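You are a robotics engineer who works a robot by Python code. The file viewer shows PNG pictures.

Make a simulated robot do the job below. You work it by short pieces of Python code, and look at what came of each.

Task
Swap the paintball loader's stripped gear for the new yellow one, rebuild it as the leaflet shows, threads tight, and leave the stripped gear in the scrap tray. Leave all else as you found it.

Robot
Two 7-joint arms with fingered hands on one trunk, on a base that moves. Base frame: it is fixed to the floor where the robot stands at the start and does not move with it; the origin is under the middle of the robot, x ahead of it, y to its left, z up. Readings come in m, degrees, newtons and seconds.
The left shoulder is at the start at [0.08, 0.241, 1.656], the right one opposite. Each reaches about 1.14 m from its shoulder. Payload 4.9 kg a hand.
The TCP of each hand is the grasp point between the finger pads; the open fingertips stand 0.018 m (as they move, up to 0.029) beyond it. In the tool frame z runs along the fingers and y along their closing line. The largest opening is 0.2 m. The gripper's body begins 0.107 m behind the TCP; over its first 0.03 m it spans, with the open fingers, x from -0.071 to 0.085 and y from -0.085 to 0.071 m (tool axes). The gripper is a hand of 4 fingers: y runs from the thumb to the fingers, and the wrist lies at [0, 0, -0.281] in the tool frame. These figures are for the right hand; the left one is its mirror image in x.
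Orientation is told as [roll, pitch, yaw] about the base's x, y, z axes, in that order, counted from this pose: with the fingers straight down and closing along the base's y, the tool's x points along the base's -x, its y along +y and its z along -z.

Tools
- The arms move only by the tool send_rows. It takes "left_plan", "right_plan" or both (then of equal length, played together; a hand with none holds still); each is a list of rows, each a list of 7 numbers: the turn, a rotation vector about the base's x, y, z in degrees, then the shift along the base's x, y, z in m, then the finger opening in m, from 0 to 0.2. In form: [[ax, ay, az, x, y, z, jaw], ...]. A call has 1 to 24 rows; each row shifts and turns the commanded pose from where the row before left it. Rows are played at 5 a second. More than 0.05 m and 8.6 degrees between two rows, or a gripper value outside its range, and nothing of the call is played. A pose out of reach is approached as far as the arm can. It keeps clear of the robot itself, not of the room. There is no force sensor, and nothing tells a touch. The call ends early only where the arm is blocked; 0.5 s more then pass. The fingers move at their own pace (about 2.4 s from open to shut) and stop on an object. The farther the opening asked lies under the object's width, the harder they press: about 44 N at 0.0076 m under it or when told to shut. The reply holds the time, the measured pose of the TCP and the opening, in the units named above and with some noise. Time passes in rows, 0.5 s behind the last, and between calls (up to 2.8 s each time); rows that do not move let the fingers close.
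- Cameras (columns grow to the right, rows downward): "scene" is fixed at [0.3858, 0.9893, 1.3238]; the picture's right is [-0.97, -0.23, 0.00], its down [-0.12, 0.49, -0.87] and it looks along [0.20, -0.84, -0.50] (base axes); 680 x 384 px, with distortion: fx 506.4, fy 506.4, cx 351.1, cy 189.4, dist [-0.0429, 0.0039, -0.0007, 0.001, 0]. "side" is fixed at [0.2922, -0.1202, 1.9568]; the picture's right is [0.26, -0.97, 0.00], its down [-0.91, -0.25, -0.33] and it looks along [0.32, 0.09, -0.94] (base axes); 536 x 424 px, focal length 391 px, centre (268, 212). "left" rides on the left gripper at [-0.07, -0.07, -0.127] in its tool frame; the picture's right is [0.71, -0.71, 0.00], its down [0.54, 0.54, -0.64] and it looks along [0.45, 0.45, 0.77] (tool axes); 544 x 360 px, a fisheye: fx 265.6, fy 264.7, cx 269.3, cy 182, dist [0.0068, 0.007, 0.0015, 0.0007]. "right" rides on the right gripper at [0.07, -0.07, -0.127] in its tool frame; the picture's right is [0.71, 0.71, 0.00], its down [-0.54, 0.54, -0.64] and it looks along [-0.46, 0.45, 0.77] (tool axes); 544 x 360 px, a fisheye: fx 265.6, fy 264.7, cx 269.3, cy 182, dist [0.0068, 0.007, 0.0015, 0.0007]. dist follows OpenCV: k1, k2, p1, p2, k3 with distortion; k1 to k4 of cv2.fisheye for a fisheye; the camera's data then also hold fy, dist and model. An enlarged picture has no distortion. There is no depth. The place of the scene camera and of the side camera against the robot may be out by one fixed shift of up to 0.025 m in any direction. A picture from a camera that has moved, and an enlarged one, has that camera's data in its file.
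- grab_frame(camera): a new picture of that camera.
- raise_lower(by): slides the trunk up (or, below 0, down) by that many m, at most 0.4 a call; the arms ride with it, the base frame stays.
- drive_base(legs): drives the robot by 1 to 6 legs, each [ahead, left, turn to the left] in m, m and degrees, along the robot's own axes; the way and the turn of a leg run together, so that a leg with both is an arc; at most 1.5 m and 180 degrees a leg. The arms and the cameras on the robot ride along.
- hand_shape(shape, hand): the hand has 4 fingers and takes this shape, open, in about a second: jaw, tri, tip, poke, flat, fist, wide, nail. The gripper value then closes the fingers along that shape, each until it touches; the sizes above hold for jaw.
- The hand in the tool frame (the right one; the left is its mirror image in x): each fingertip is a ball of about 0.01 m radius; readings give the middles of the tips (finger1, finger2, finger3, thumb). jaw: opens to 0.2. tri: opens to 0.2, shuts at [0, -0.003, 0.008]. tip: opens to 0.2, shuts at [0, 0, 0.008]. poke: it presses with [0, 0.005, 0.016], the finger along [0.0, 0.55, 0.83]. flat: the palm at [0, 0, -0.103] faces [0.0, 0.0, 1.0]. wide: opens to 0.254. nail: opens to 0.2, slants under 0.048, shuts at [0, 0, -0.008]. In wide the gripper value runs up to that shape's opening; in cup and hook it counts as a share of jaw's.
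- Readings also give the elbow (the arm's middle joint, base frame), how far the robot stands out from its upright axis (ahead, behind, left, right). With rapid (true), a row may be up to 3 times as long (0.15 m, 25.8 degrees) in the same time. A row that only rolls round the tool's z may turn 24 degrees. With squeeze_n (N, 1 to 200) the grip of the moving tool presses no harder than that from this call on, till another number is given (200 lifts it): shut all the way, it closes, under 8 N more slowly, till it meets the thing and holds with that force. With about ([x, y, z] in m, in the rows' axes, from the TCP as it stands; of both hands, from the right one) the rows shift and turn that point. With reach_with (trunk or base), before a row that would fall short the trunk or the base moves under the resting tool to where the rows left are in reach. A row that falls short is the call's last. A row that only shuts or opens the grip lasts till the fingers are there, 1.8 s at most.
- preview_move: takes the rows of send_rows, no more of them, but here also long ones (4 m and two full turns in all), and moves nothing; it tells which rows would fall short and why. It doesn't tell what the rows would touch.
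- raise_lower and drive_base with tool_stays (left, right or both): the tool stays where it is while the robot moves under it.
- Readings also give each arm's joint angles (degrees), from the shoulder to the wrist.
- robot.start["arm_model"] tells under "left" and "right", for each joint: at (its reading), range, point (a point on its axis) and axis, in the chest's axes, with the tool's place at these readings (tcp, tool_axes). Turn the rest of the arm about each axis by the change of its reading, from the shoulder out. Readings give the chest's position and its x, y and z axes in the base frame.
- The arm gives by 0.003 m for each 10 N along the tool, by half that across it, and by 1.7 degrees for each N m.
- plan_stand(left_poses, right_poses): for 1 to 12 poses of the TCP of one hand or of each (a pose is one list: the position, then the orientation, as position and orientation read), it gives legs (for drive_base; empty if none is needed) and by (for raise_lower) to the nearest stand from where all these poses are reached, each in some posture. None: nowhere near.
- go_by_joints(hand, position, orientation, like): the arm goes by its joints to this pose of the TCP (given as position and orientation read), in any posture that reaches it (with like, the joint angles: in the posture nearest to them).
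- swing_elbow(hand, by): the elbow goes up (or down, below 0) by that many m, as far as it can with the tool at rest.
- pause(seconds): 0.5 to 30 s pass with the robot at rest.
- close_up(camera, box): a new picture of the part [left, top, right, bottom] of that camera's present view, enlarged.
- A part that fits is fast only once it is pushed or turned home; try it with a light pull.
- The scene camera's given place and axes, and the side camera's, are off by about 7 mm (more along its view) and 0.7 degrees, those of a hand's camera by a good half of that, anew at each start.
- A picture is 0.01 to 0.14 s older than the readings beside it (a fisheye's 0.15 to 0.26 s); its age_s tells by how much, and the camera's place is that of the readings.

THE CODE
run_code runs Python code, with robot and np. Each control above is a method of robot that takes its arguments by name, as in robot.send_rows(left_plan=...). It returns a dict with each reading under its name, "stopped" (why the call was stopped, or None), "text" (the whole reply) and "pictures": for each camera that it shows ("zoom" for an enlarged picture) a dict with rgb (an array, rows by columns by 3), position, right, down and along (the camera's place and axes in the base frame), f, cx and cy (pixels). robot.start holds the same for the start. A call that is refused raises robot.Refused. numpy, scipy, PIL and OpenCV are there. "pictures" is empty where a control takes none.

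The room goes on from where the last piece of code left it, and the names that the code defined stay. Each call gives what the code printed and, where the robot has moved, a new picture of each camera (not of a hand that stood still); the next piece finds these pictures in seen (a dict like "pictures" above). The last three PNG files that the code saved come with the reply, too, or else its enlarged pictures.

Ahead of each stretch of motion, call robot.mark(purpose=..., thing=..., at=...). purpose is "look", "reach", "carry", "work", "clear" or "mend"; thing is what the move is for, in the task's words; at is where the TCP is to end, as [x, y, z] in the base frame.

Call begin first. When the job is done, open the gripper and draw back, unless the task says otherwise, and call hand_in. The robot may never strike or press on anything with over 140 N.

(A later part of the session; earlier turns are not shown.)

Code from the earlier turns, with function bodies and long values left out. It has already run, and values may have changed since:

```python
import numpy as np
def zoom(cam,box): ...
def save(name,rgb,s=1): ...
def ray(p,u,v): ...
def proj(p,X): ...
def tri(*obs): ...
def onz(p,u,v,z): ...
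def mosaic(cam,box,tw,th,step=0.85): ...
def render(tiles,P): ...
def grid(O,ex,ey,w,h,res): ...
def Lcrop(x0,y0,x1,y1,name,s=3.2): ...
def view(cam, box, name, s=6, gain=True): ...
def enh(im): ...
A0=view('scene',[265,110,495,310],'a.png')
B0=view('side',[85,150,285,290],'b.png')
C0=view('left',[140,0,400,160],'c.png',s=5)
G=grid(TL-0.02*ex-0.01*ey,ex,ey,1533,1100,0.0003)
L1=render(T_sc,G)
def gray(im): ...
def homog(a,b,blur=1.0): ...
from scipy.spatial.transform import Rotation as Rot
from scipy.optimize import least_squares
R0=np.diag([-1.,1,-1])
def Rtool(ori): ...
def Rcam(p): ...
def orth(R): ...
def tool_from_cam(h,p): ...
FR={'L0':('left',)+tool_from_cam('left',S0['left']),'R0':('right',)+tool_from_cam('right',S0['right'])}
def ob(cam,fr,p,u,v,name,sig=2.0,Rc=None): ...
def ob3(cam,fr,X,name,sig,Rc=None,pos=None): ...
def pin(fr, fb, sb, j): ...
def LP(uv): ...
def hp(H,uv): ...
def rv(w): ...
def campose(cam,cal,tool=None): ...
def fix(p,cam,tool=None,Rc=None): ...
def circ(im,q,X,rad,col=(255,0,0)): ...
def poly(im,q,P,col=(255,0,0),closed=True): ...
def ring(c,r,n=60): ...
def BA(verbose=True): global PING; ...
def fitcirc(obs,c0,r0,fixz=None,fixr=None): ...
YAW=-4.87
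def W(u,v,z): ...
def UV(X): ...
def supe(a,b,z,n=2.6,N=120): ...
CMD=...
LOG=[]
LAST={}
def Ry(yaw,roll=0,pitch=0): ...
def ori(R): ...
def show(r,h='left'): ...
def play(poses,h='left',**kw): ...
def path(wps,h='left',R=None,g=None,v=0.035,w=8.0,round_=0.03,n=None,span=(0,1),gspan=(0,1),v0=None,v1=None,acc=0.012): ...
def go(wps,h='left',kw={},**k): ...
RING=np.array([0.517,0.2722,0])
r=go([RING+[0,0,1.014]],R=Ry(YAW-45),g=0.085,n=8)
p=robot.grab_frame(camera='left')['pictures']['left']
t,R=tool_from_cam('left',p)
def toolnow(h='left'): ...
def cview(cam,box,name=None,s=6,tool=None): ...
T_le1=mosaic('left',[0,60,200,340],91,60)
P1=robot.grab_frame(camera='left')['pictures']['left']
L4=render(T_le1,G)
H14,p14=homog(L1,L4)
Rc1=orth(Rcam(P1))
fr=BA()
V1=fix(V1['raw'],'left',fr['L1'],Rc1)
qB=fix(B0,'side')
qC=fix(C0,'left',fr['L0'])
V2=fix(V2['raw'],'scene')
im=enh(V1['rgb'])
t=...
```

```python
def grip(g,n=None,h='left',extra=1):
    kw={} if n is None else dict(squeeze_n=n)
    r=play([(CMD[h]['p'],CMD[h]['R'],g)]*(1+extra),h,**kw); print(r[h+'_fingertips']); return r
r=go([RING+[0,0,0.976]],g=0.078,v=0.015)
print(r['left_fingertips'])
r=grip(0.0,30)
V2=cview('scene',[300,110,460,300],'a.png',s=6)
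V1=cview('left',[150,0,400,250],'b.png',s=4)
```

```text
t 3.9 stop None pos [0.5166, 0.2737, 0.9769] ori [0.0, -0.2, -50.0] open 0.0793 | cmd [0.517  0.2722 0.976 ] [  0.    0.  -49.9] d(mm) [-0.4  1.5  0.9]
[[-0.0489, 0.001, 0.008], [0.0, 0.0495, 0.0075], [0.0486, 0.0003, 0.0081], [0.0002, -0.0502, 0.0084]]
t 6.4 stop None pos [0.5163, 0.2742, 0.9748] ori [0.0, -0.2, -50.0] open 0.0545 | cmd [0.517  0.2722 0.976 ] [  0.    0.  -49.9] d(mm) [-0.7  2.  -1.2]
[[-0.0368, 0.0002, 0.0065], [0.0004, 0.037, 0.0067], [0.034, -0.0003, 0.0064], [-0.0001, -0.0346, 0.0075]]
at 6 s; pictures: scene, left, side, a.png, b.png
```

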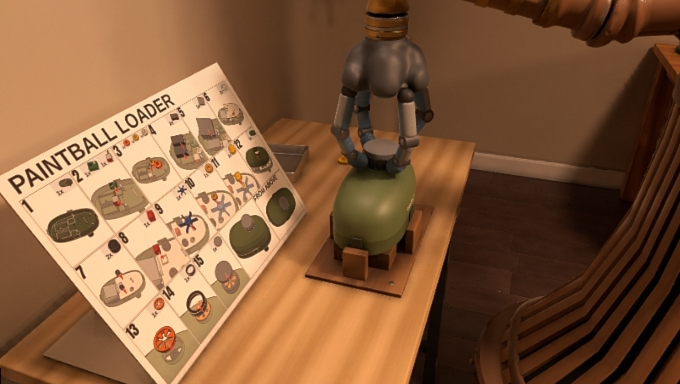

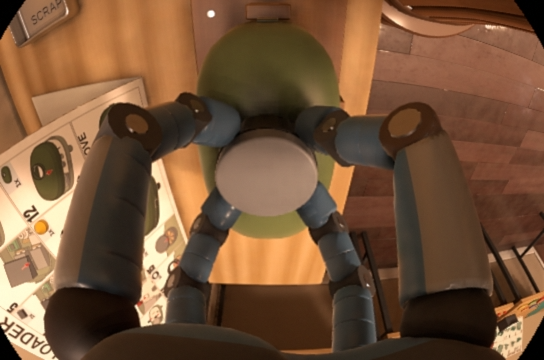

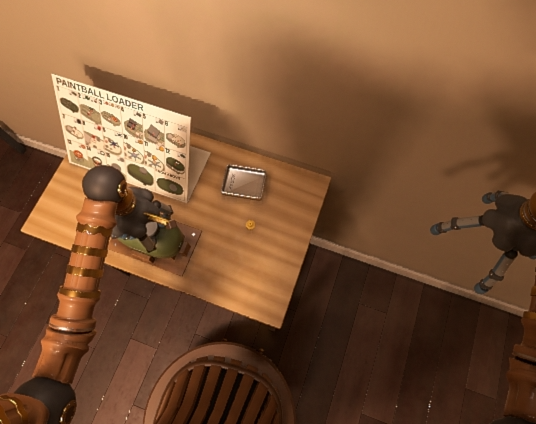

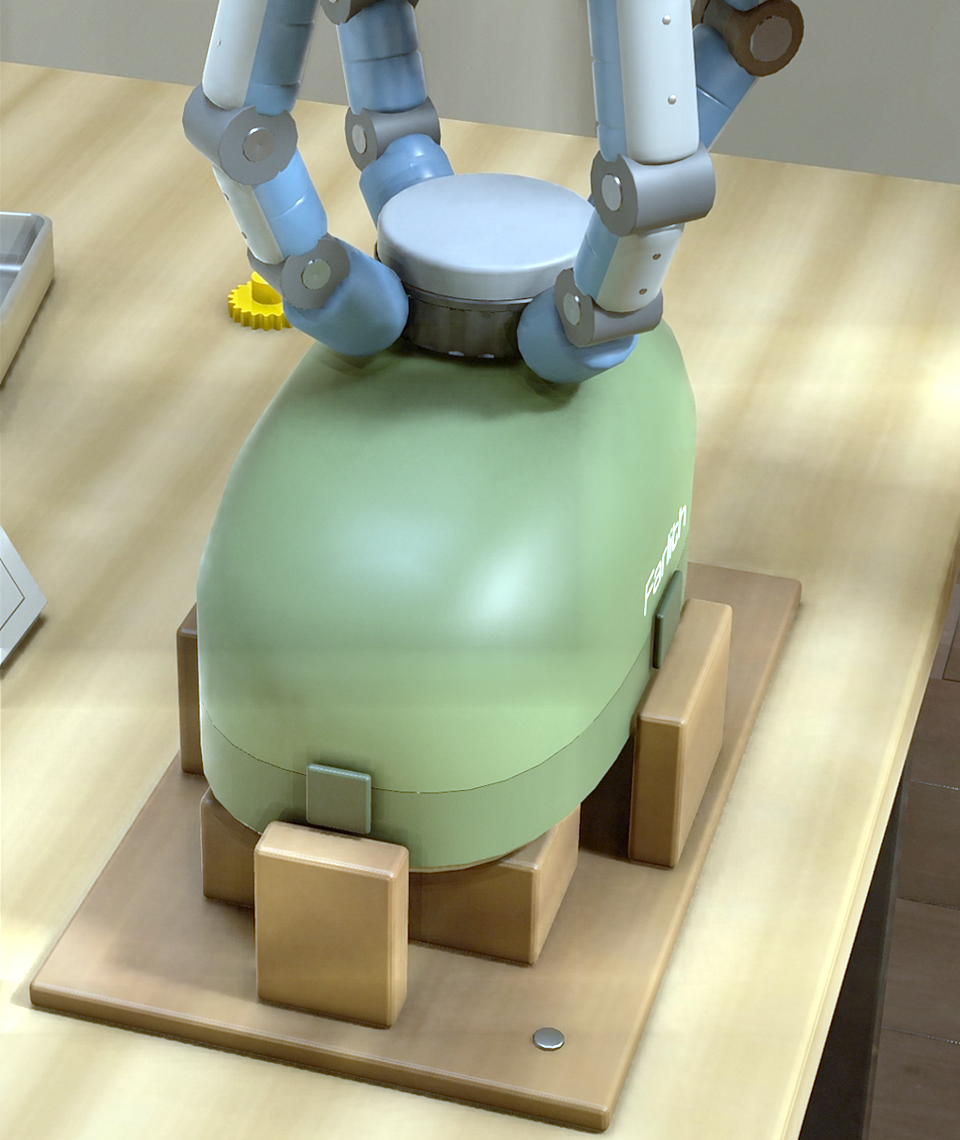

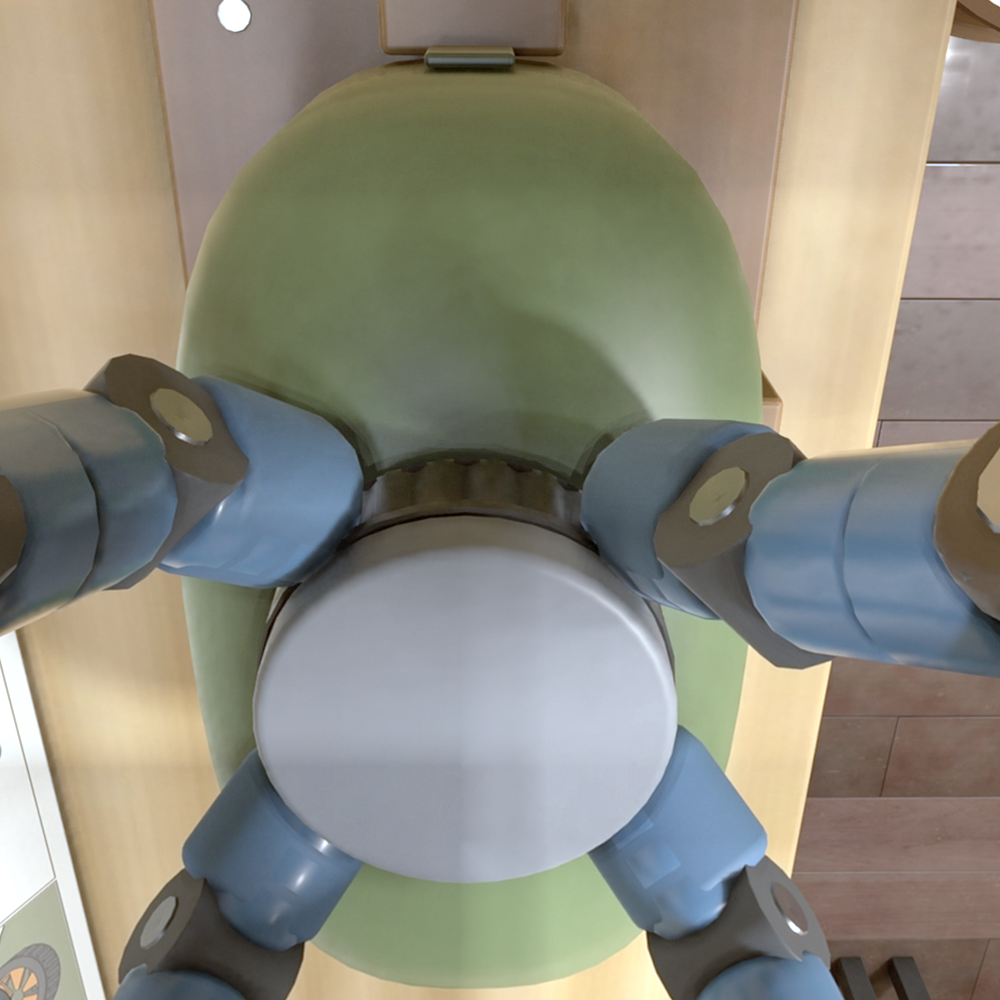

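```python
SHELL_GRASP=dict(CMD['left']); SHELL_V=V1; SHELL_SC=V2
robot.mark(purpose='work',thing='top shell: pull it off',at=[0.517,0.272,0.986])
r=go([RING+[0,0,0.986]],v=0.003,v0=0.002,v1=0.002)
print(r['left_fingertips'])
V2=cview('scene',[300,110,460,300],'a.png',s=6)
```

```text
t 8.2 stop None pos [0.5175, 0.2735, 0.9864] ori [-0.2, -0.1, -50.0] open 0.0545 | cmd [0.517  0.2722 0.986 ] [  0.    0.  -49.9] d(mm) [0.5 1.3 0.4]
[[-0.0371, 0.0014, 0.0066], [0.0007, 0.0364, 0.0072], [0.034, -0.0003, 0.0064], [-0.0001, -0.0346, 0.0075]]
at 8 s; pictures: scene, left, side, a.png
```

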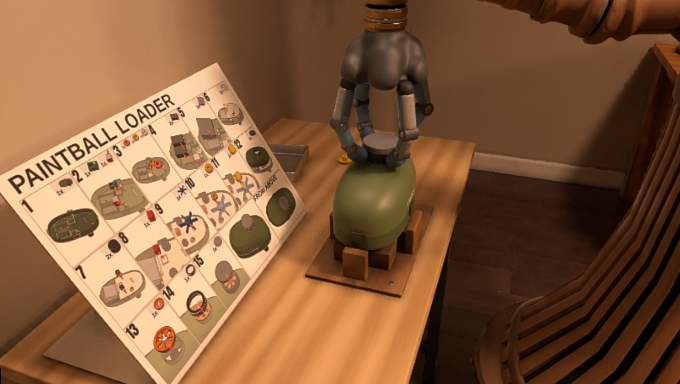

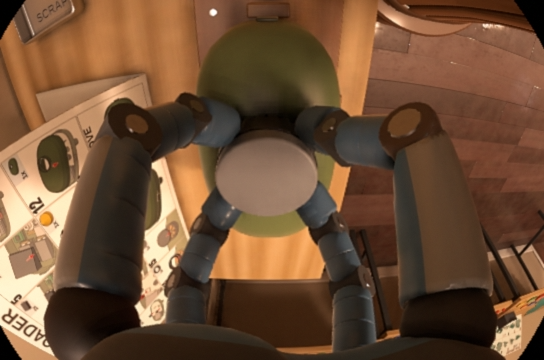

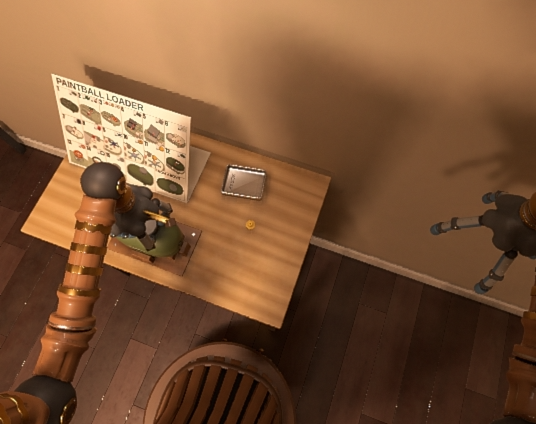

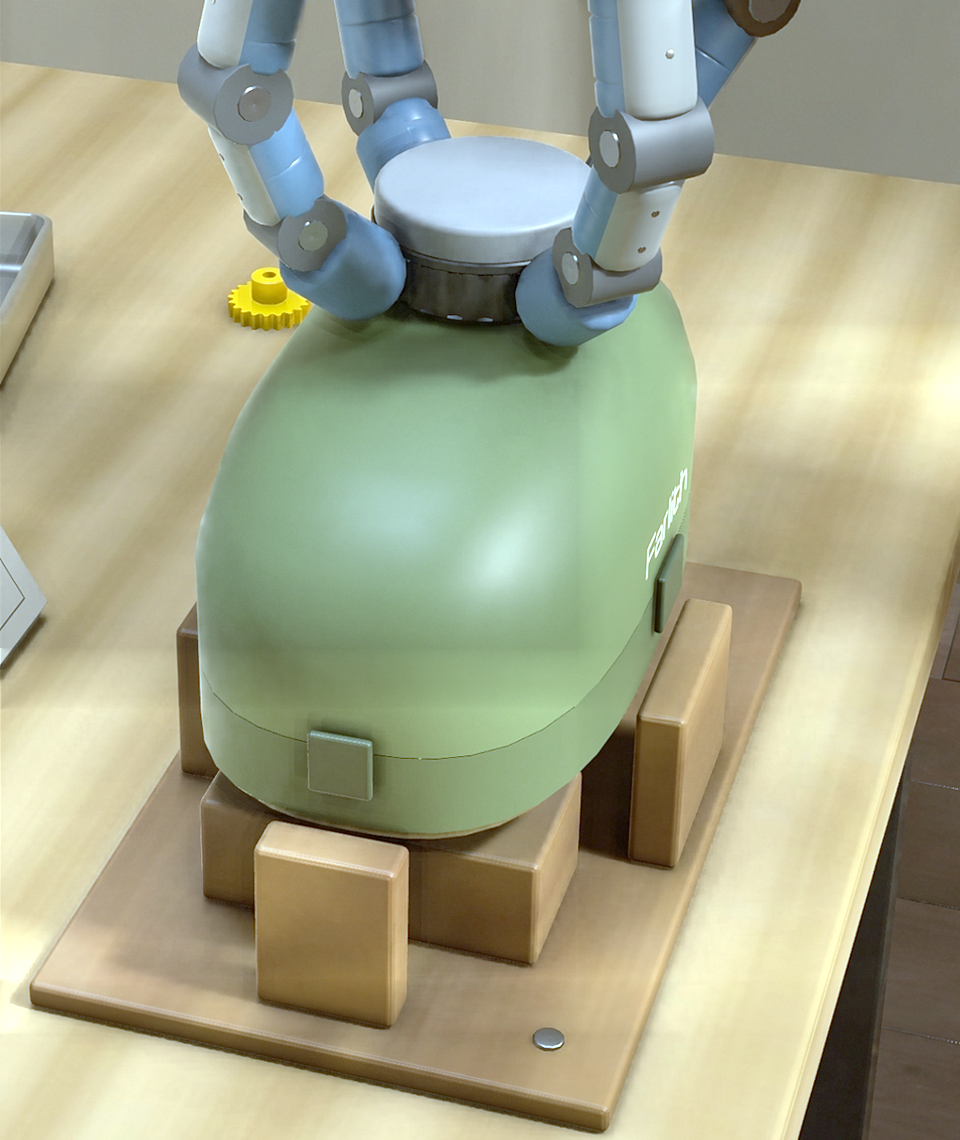

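```python
robot.mark(purpose='carry',thing='loader back into its cradle',at=[0.517,0.272,0.976])
r=go([RING+[0,0,0.976]],v=0.003,v0=0.002,v1=0.002)
V2=cview('scene',[300,110,460,300],'a.png',s=6)
robot.mark(purpose='reach',thing='lower shell, to hold it down',at=[0.47,0.21,0.878])
r=robot.hand_shape(shape='poke',hand='right'); LAST.update(r); print(r['text'])
V3=cview('side',[420,175,536,305],'b.png',s=6)
```

```text
t 9.3 stop None pos [0.5151, 0.2738, 0.9768] ori [-0.2, 0.0, -50.0] open 0.0545 | cmd [0.517  0.2722 0.976 ] [  0.    0.  -49.9] d(mm) [-1.9  1.6  0.8]
time_s: 10.9
left_position: [0.5152, 0.2738, 0.9768]
left_orientation: [-0.1, 0.0, -50.0]
left_opening: 0.0545
left_shape: jaw
left_fingertips: [[-0.0366, 0.0002, 0.0074], [0.0003, 0.0375, 0.007], [0.034, -0.0003, 0.0064], [-0.0001, -0.0346, 0.0075]]
left_joint angles: [5.4, -2.5, -0.8, 105.3, 0.1, -102.8, 35.5]
left_elbow: [0.1039, 0.2409, 1.2074]
right_position: [0.6624, -0.5433, 1.0908]
right_orientation: [0.1, 0.1, 0.0]
right_opening: 0.0001
right_shape: poke
right_fingertips: [[0.0325, -0.0003, -0.0353], [0.0008, 0.0332, -0.0352], [-0.0321, 0.0001, -0.0347], [0.0004, 0.0025, 0.0075]]
right_joint angles: [64.0, 40.8, -61.3, 80.6, 35.8, -100.7, -92.2]
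right_elbow: [0.2457, -0.5023, 1.3318]
trunk travel left (down, up): [-0.674, 0.166]
robot x, y, heading: [-0.0003, -0.0005, -0.1]
stands out: [0.768, 0.3, 0.347, 0.636]
chest position: [0.0061, -0.0013, 1.6559]
chest axes: [[1.0, 0.0, -0.0036], [0.0, 1.0, 0.0012], [0.0036, -0.0012, 1.0]]
at 11 s; pictures: scene, right, left, side, a.png, b.png
```

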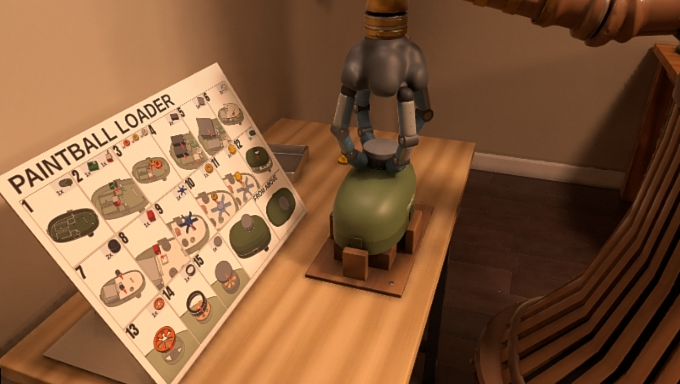

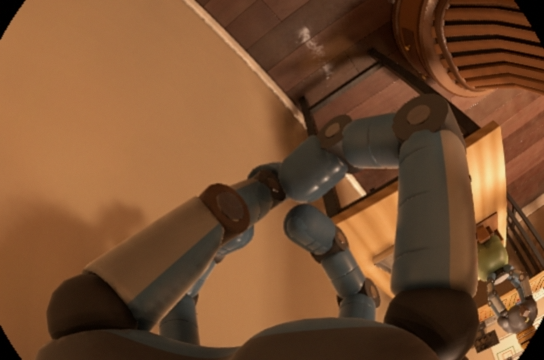

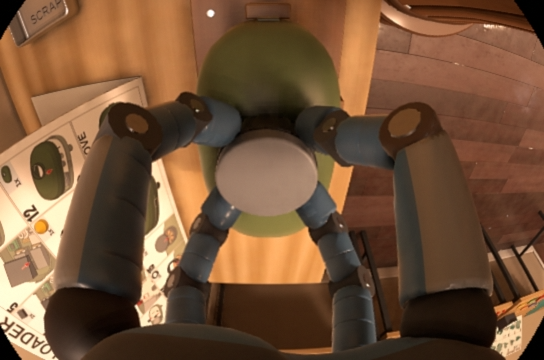

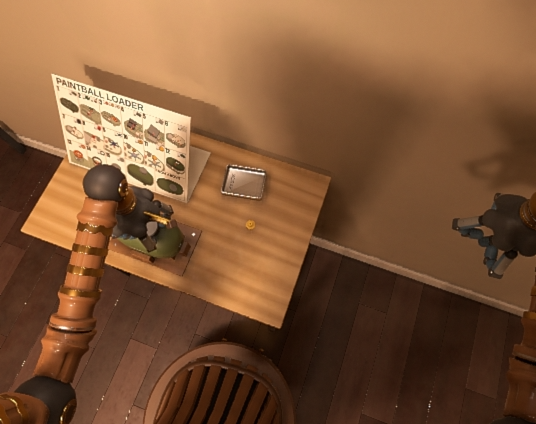

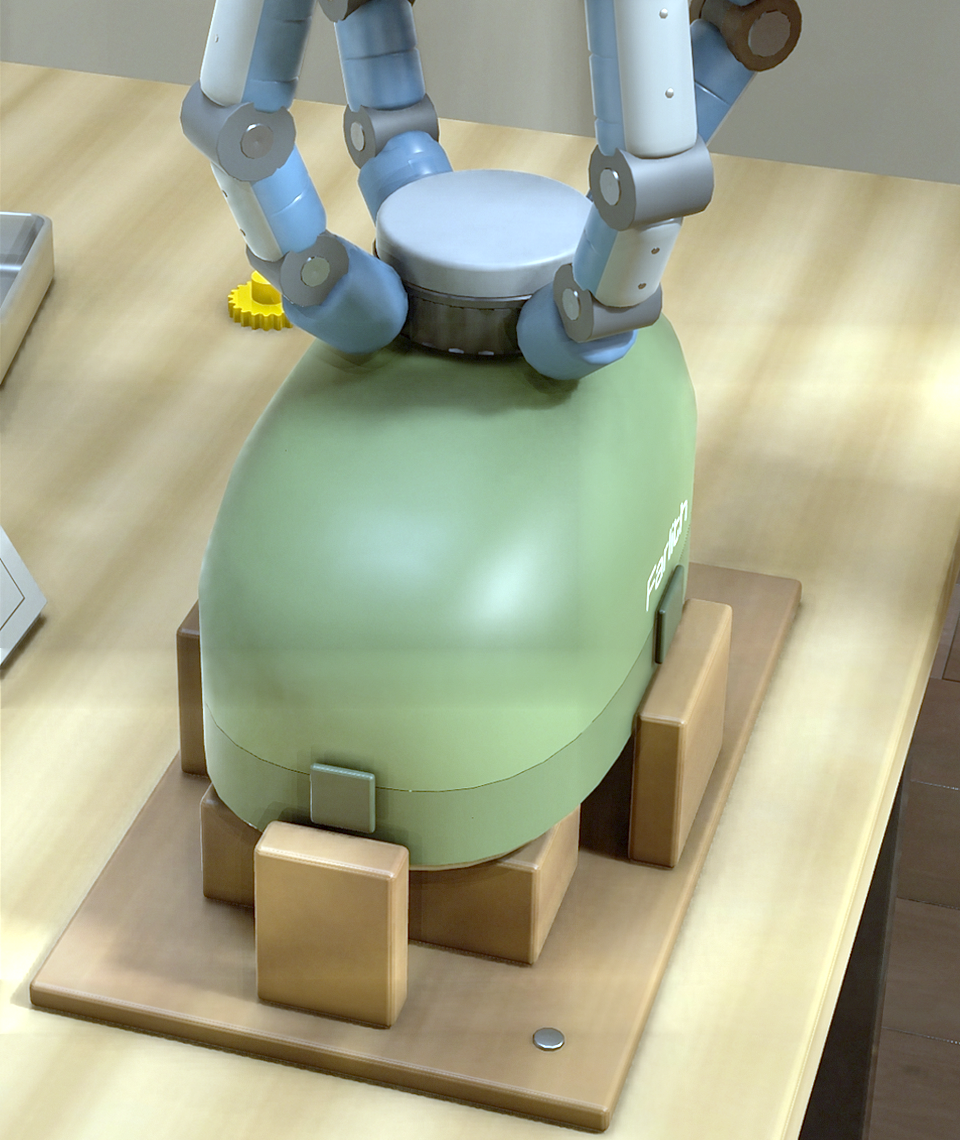

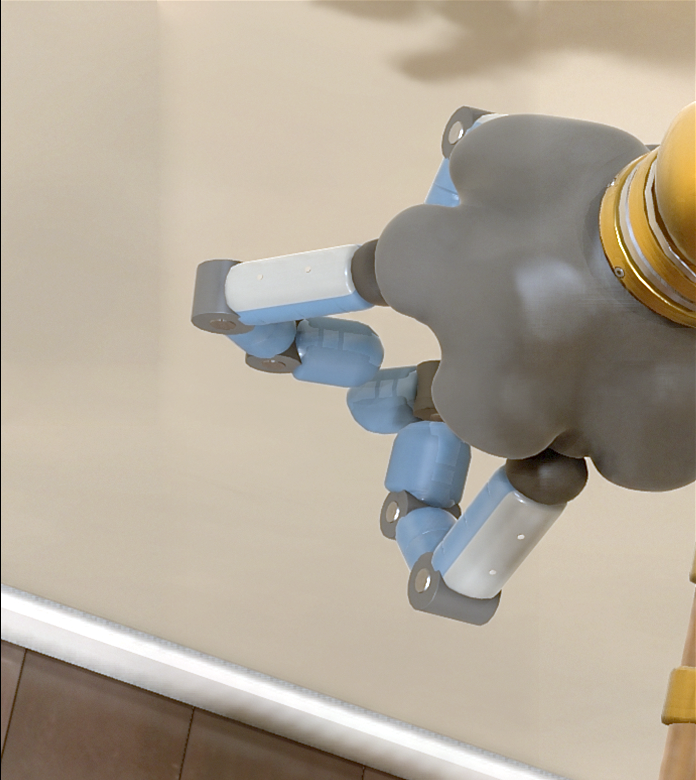

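```python
CMD['right'].update(p=np.array([0.6624,-0.5432,1.0908]),R=Rtool([0.1,0.1,0]),g=0.0)
seam=[(207,712),(235,741),(275,761),(308,770),(378,789),(420,792),(470,787),(520,773),(570,742),(610,696),(640,650),(652,625)]
def f_(x):
    a,b,n,z,du,dv=x; out=[]
    for u,v in seam:
        P=UV(onz(V2,u,v,z)); out.append(((abs(P[0]-du)/a)**n+(abs(P[1]-dv)/b)**n)**(1/n)-1)
    return np.r_[np.array(out)*0.07,(a-0.1)*0.2,du*0.3,dv*0.3]
s=least_squares(f_,[0.1,0.056,2.6,0.89,0,0],x_scale=[.001,.001,.1,.001,.001,.001]); print(s.x,s.fun)
for uv in [(256,845),(402,872),(272,822),(408,846)]: print('post',UV(onz(V2,*uv,0.873)))
Rr=Rtool([65,0,-35]); print(Rr)
HEAD=np.array([Rr[0,2],Rr[1,2],0]); HEAD/=np.linalg.norm(HEAD)
ball=W(0.09+0.78*0.009,-0.031-0.63*0.009,0.878)
RT=ball-Rr@np.array([0,0.0025,0.008]); print(RT)
pl=path([RT-HEAD*0.13+[0,-0.02,0.05],RT-HEAD*0.025],'right',R=Rr,v=0.048,span=(0,0.8),round_=0.1)
def rows_of(poses,h):
    rows=[]; p,R=CMD[h]['p'].copy(),CMD[h]['R'].copy()
    for P,Q,g in poses:
        rows.append([float(x) for x in list(np.degrees(Rot.from_matrix(Q@R.T).as_rotvec()))+list(P-p)+[g]]); p,R=np.array(P,float),Q
    return rows
print(len(pl)); print(robot.preview_move(right_plan=rows_of(pl,'right')[:24])['text'])
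```

```text
[ 0.1008  0.0553  2.8478  0.8916 -0.     -0.0002] [ 0.0004 -0.0004 -0.0005 -0.0007  0.0008  0.0005 -0.0001  0.0001  0.0001 -0.0005  0.0001  0.0002  0.0002 -0.     -0.    ]
post [-0.1084  0.0194  0.873 ]
post [-0.1076 -0.0174  0.873 ]
post [-0.0984  0.0187  0.873 ]
post [-0.0973 -0.0158  0.873 ]
[[-0.8192  0.2424  0.5198]
 [ 0.5736  0.3462  0.7424]
 [ 0.      0.9063 -0.4226]]
[0.4694 0.1972 0.8791]
20
every row is in reach
right fingertips at the last pose, as now bent (base frame): [[0.409, 0.171, 0.896], [0.443, 0.164, 0.926], [0.461, 0.134, 0.896], [0.458, 0.184, 0.88]]
at 11 s; pictures: scene, side
```

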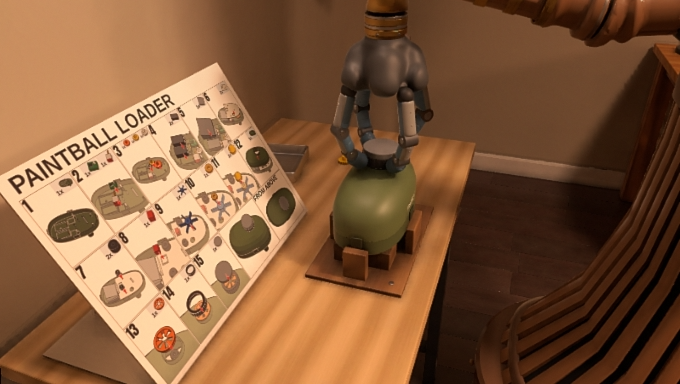

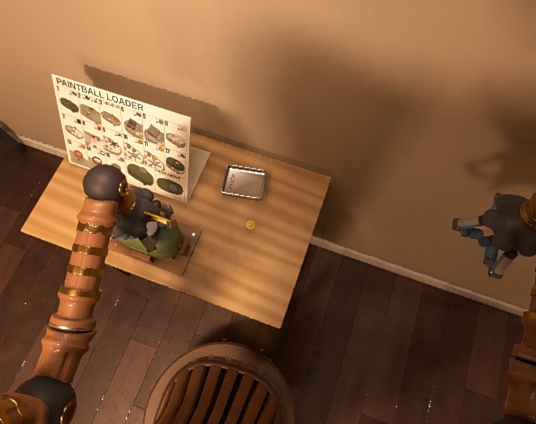

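```python
ball=W(0.09+0.78*0.009,-0.033-0.63*0.009,0.880)
RT=ball-Rr@np.array([0,0.0025,0.008])
robot.mark(purpose='reach',thing='lower shell, to hold it down',at=[float(x) for x in RT])
r=go([RT-HEAD*0.13+[0,-0.02,0.05],RT-HEAD*0.025],'right',R=Rr,v=0.048,span=(0,0.8),round_=0.1)
print(r['text'])
V3=cview('right',[130,40,420,300],'a.png',s=4)
V4=cview('side',[100,190,230,320],'b.png',s=7)
V1=cview('left',[150,0,400,130],'c.png',s=5)
```

```text
t 16.1 stop None pos [0.4522, 0.1793, 0.8826] ori [64.8, -0.1, -35.1] open 0.0001 | cmd [0.453  0.1769 0.8811] [ 65.   0. -35.] d(mm) [-0.8  2.4  1.5]
time_s: 16.1
left_position: [0.5165, 0.2751, 0.9762]
left_orientation: [-0.2, -0.1, -50.0]
left_opening: 0.0543
left_shape: jaw
left_fingertips: [[-0.0366, 0.0002, 0.0074], [-0.0001, 0.0361, 0.0074], [0.034, -0.0003, 0.0064], [-0.0001, -0.0346, 0.0075]]
left_joint angles: [5.3, -2.3, -0.9, 105.0, 0.1, -102.7, 35.6]
left_elbow: [0.1049, 0.2422, 1.2063]
right_position: [0.4522, 0.1793, 0.8826]
right_orientation: [64.8, -0.1, -35.1]
right_opening: 0.0001
right_shape: poke
right_fingertips: [[0.0339, -0.0008, -0.0386], [-0.0001, 0.0348, -0.0389], [-0.0339, -0.0003, -0.039], [0.0002, -0.0001, 0.0075]]
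right_joint angles: [82.7, -47.2, -34.8, 77.5, 39.4, -66.7, -133.1]
right_elbow: [0.0658, 0.0623, 1.3324]
right joints allow a turn about the tool's z of: [320.0, -40.0]
trunk travel left (down, up): [-0.674, 0.166]
robot x, y, heading: [-0.0003, -0.0005, -0.1]
stands out: [0.591, 0.3, 0.349, 0.337]
chest position: [0.0033, 0.001, 1.6574]
chest axes: [[1.0, 0.0, -0.0023], [0.0, 1.0, -0.0015], [0.0023, 0.0015, 1.0]]
at 16 s; pictures: scene, right, side, a.png, b.png, c.png
```

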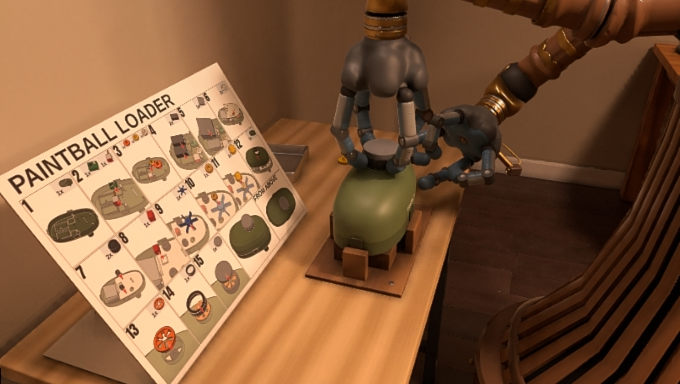

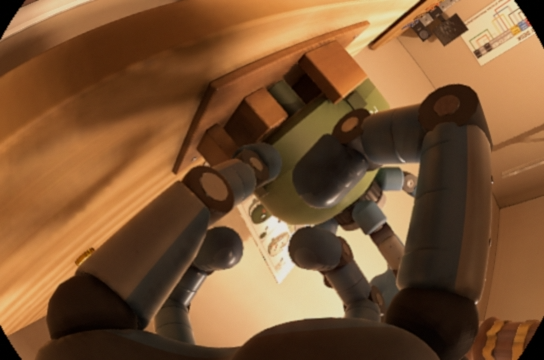

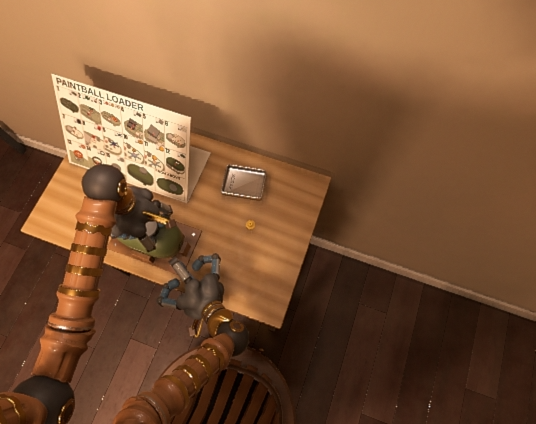

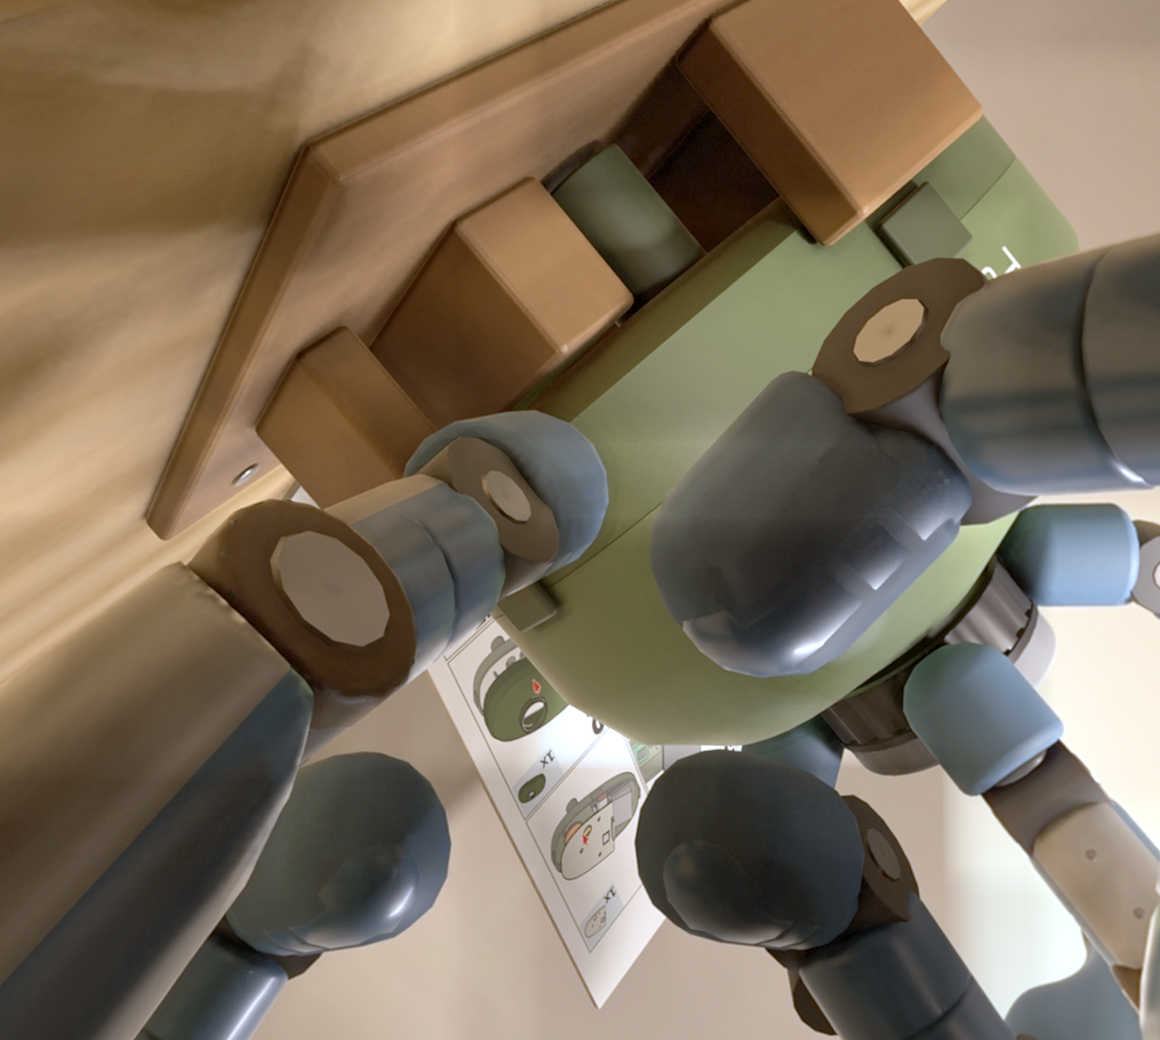

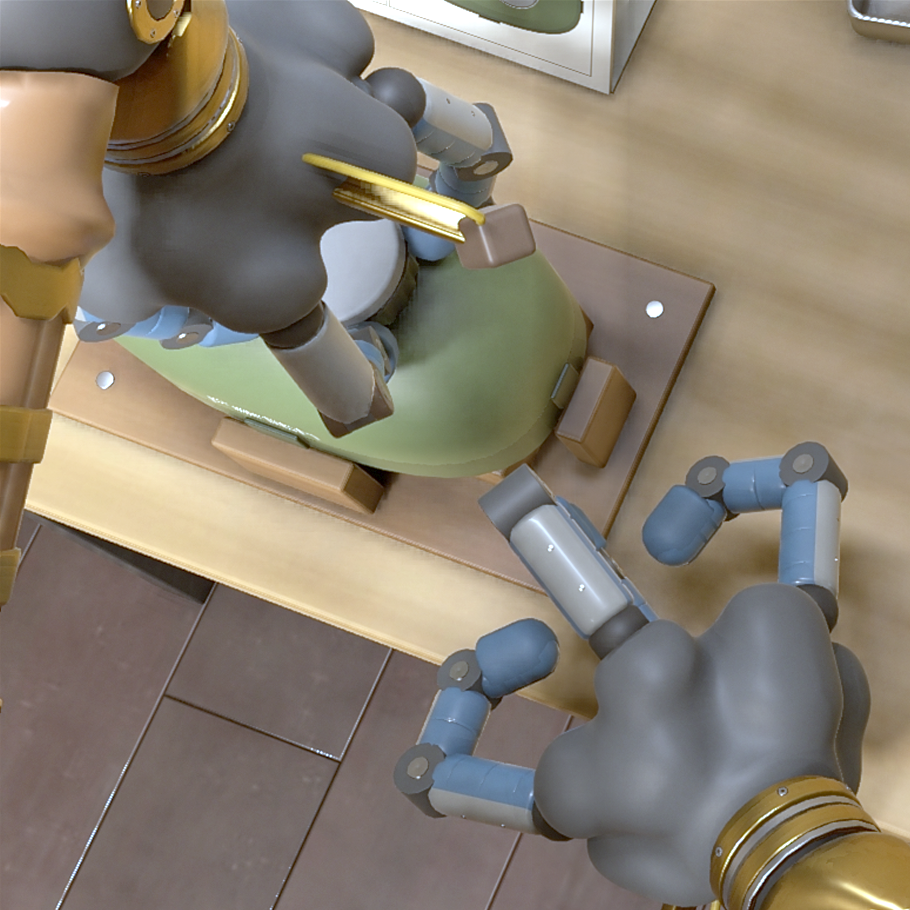

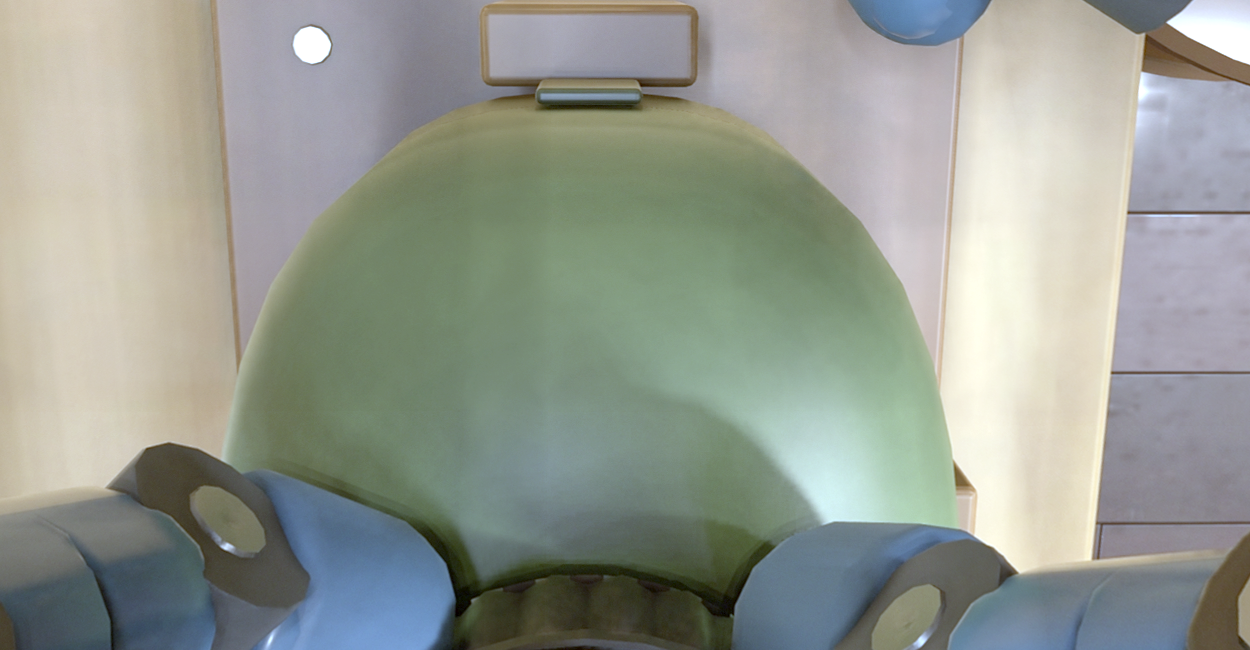

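```python
robot.mark(purpose='work',thing='lower shell: hold it in the cradle',at=[float(x) for x in RT+HEAD*0.008])
r=go([RT+[0,0,-0.001],RT+HEAD*0.008+[0,0,-0.002]],'right',v=0.007,v0=0.005,v1=0.002,acc=0.002,round_=0.002)
print(r['right_fingertips'],r['left_position'],r['left_fingertips'])
V3=cview('right',[130,40,420,300],'a.png',s=4)
V2=cview('scene',[300,110,460,300],'b.png',s=6)
```

```text
t 17.7 stop None pos [0.4677, 0.1999, 0.8779] ori [64.5, -0.1, -35.1] open 0.0001 | cmd [0.472  0.204  0.8791] [ 65.   0. -35.] d(mm) [-4.3 -4.1 -1.2]
[[0.0339, -0.0008, -0.0386], [-0.0001, 0.0348, -0.0389], [-0.0339, -0.0003, -0.039], [0.0002, -0.0001, 0.0075]] [0.5174, 0.2727, 0.981] [[-0.0325, 0.0012, 0.0066], [-0.0003, 0.0341, 0.0066], [0.0323, 0.0011, 0.0057], [0.0, -0.0348, 0.0067]]
at 18 s; pictures: scene, right, left, side, a.png, b.png
```

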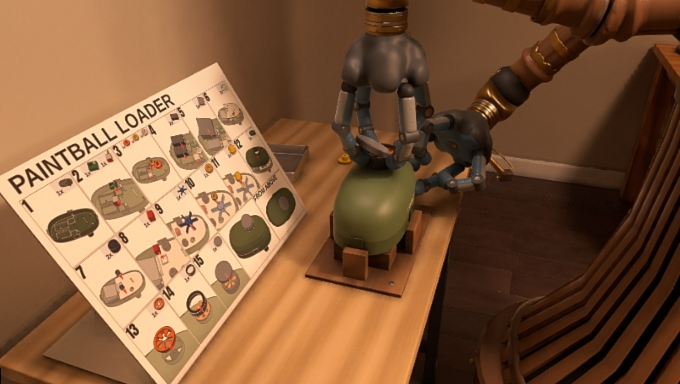

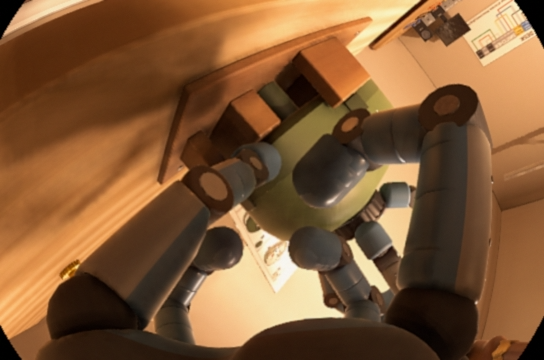

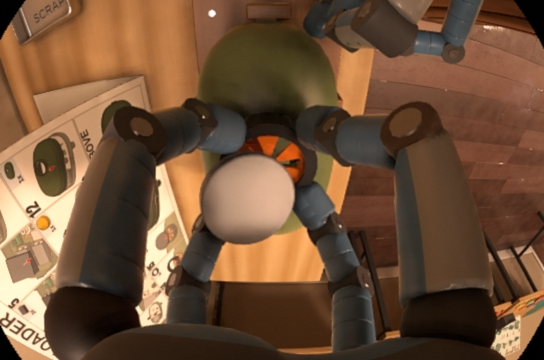

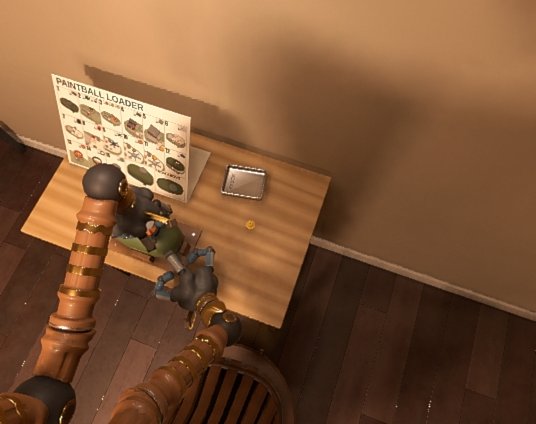

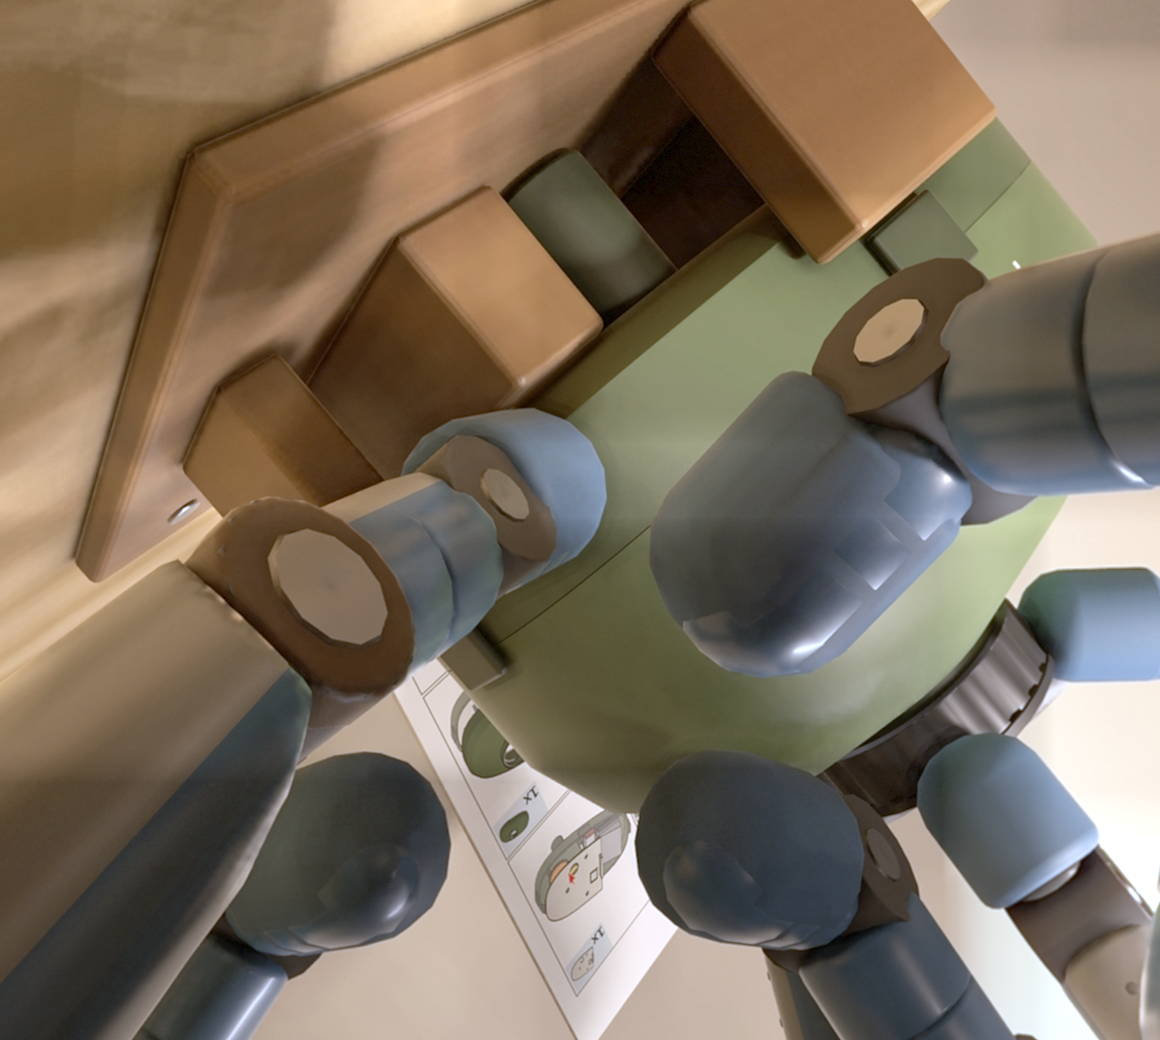

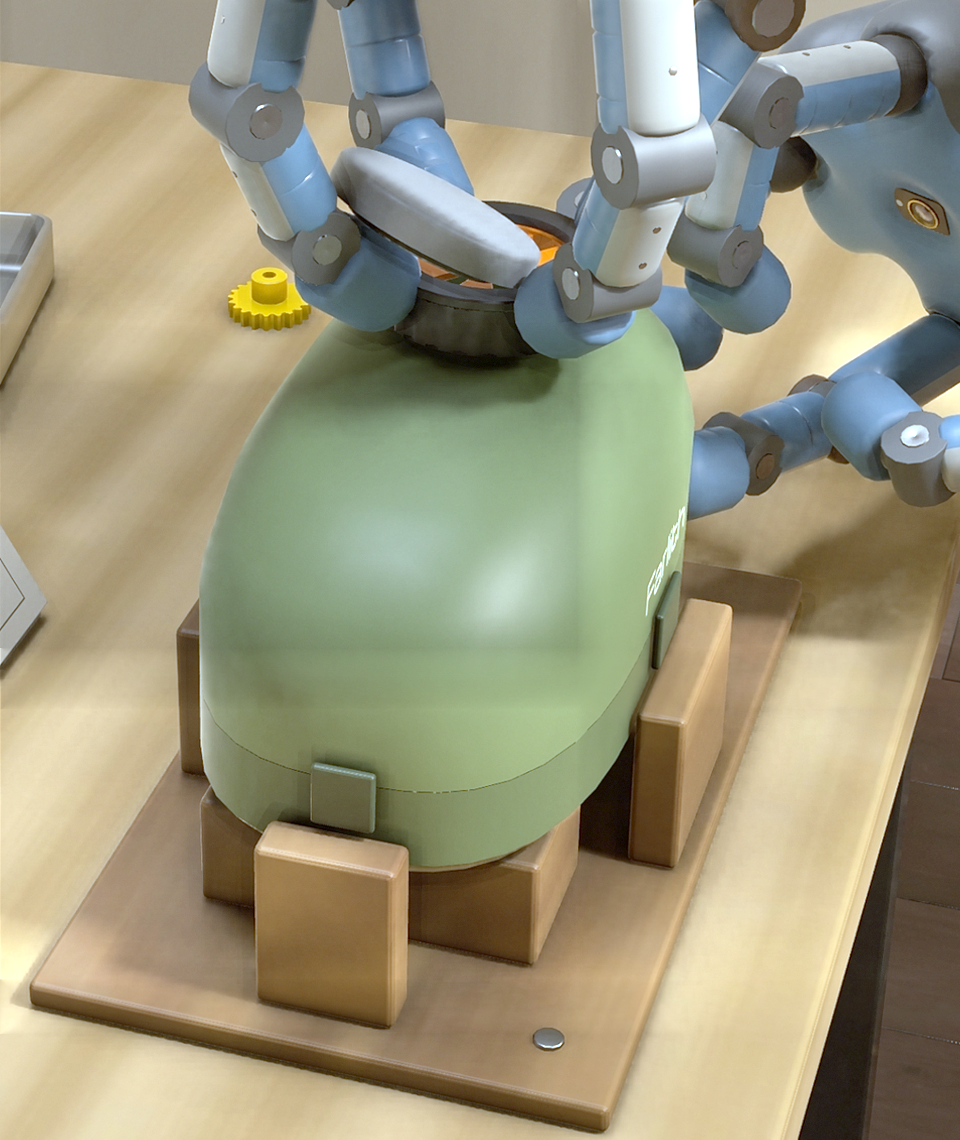

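```python
print(r['text'])
V1=cview('left',[170,80,370,290],'a.png',s=6)
V2=cview('scene',[335,115,425,185],'b.png',s=12)
V4=cview('side',[115,200,185,260],'c.png',s=12)
```

```text
time_s: 17.7
left_position: [0.5174, 0.2727, 0.981]
left_orientation: [-0.3, 0.2, -49.7]
left_opening: 0.0543
left_shape: jaw
left_fingertips: [[-0.0325, 0.0012, 0.0066], [-0.0003, 0.0341, 0.0066], [0.0323, 0.0011, 0.0057], [0.0, -0.0348, 0.0067]]
left_joint angles: [5.2, -1.8, -1.0, 105.2, -0.2, -103.7, 36.0]
left_elbow: [0.1068, 0.241, 1.2066]
right_position: [0.4677, 0.1999, 0.8779]
right_orientation: [64.5, -0.1, -35.1]
right_opening: 0.0001
right_shape: poke
right_fingertips: [[0.0339, -0.0008, -0.0386], [-0.0001, 0.0348, -0.0389], [-0.0339, -0.0003, -0.039], [0.0002, -0.0001, 0.0075]]
right_joint angles: [85.1, -47.5, -37.5, 74.0, 38.2, -63.5, -133.6]
right_elbow: [0.0797, 0.0665, 1.3287]
right joints allow a turn about the tool's z of: [320.0, -50.0]
trunk travel left (down, up): [-0.674, 0.166]
robot x, y, heading: [-0.0005, -0.0008, -0.1]
stands out: [0.59, 0.3, 0.347, 0.337]
chest position: [-0.0004, 0.0, 1.6547]
chest axes: [[1.0, -0.0004, -0.0007], [0.0004, 1.0, 0.0002], [0.0007, -0.0002, 1.0]]
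at 18 s; pictures: a.png, b.png, c.png
```

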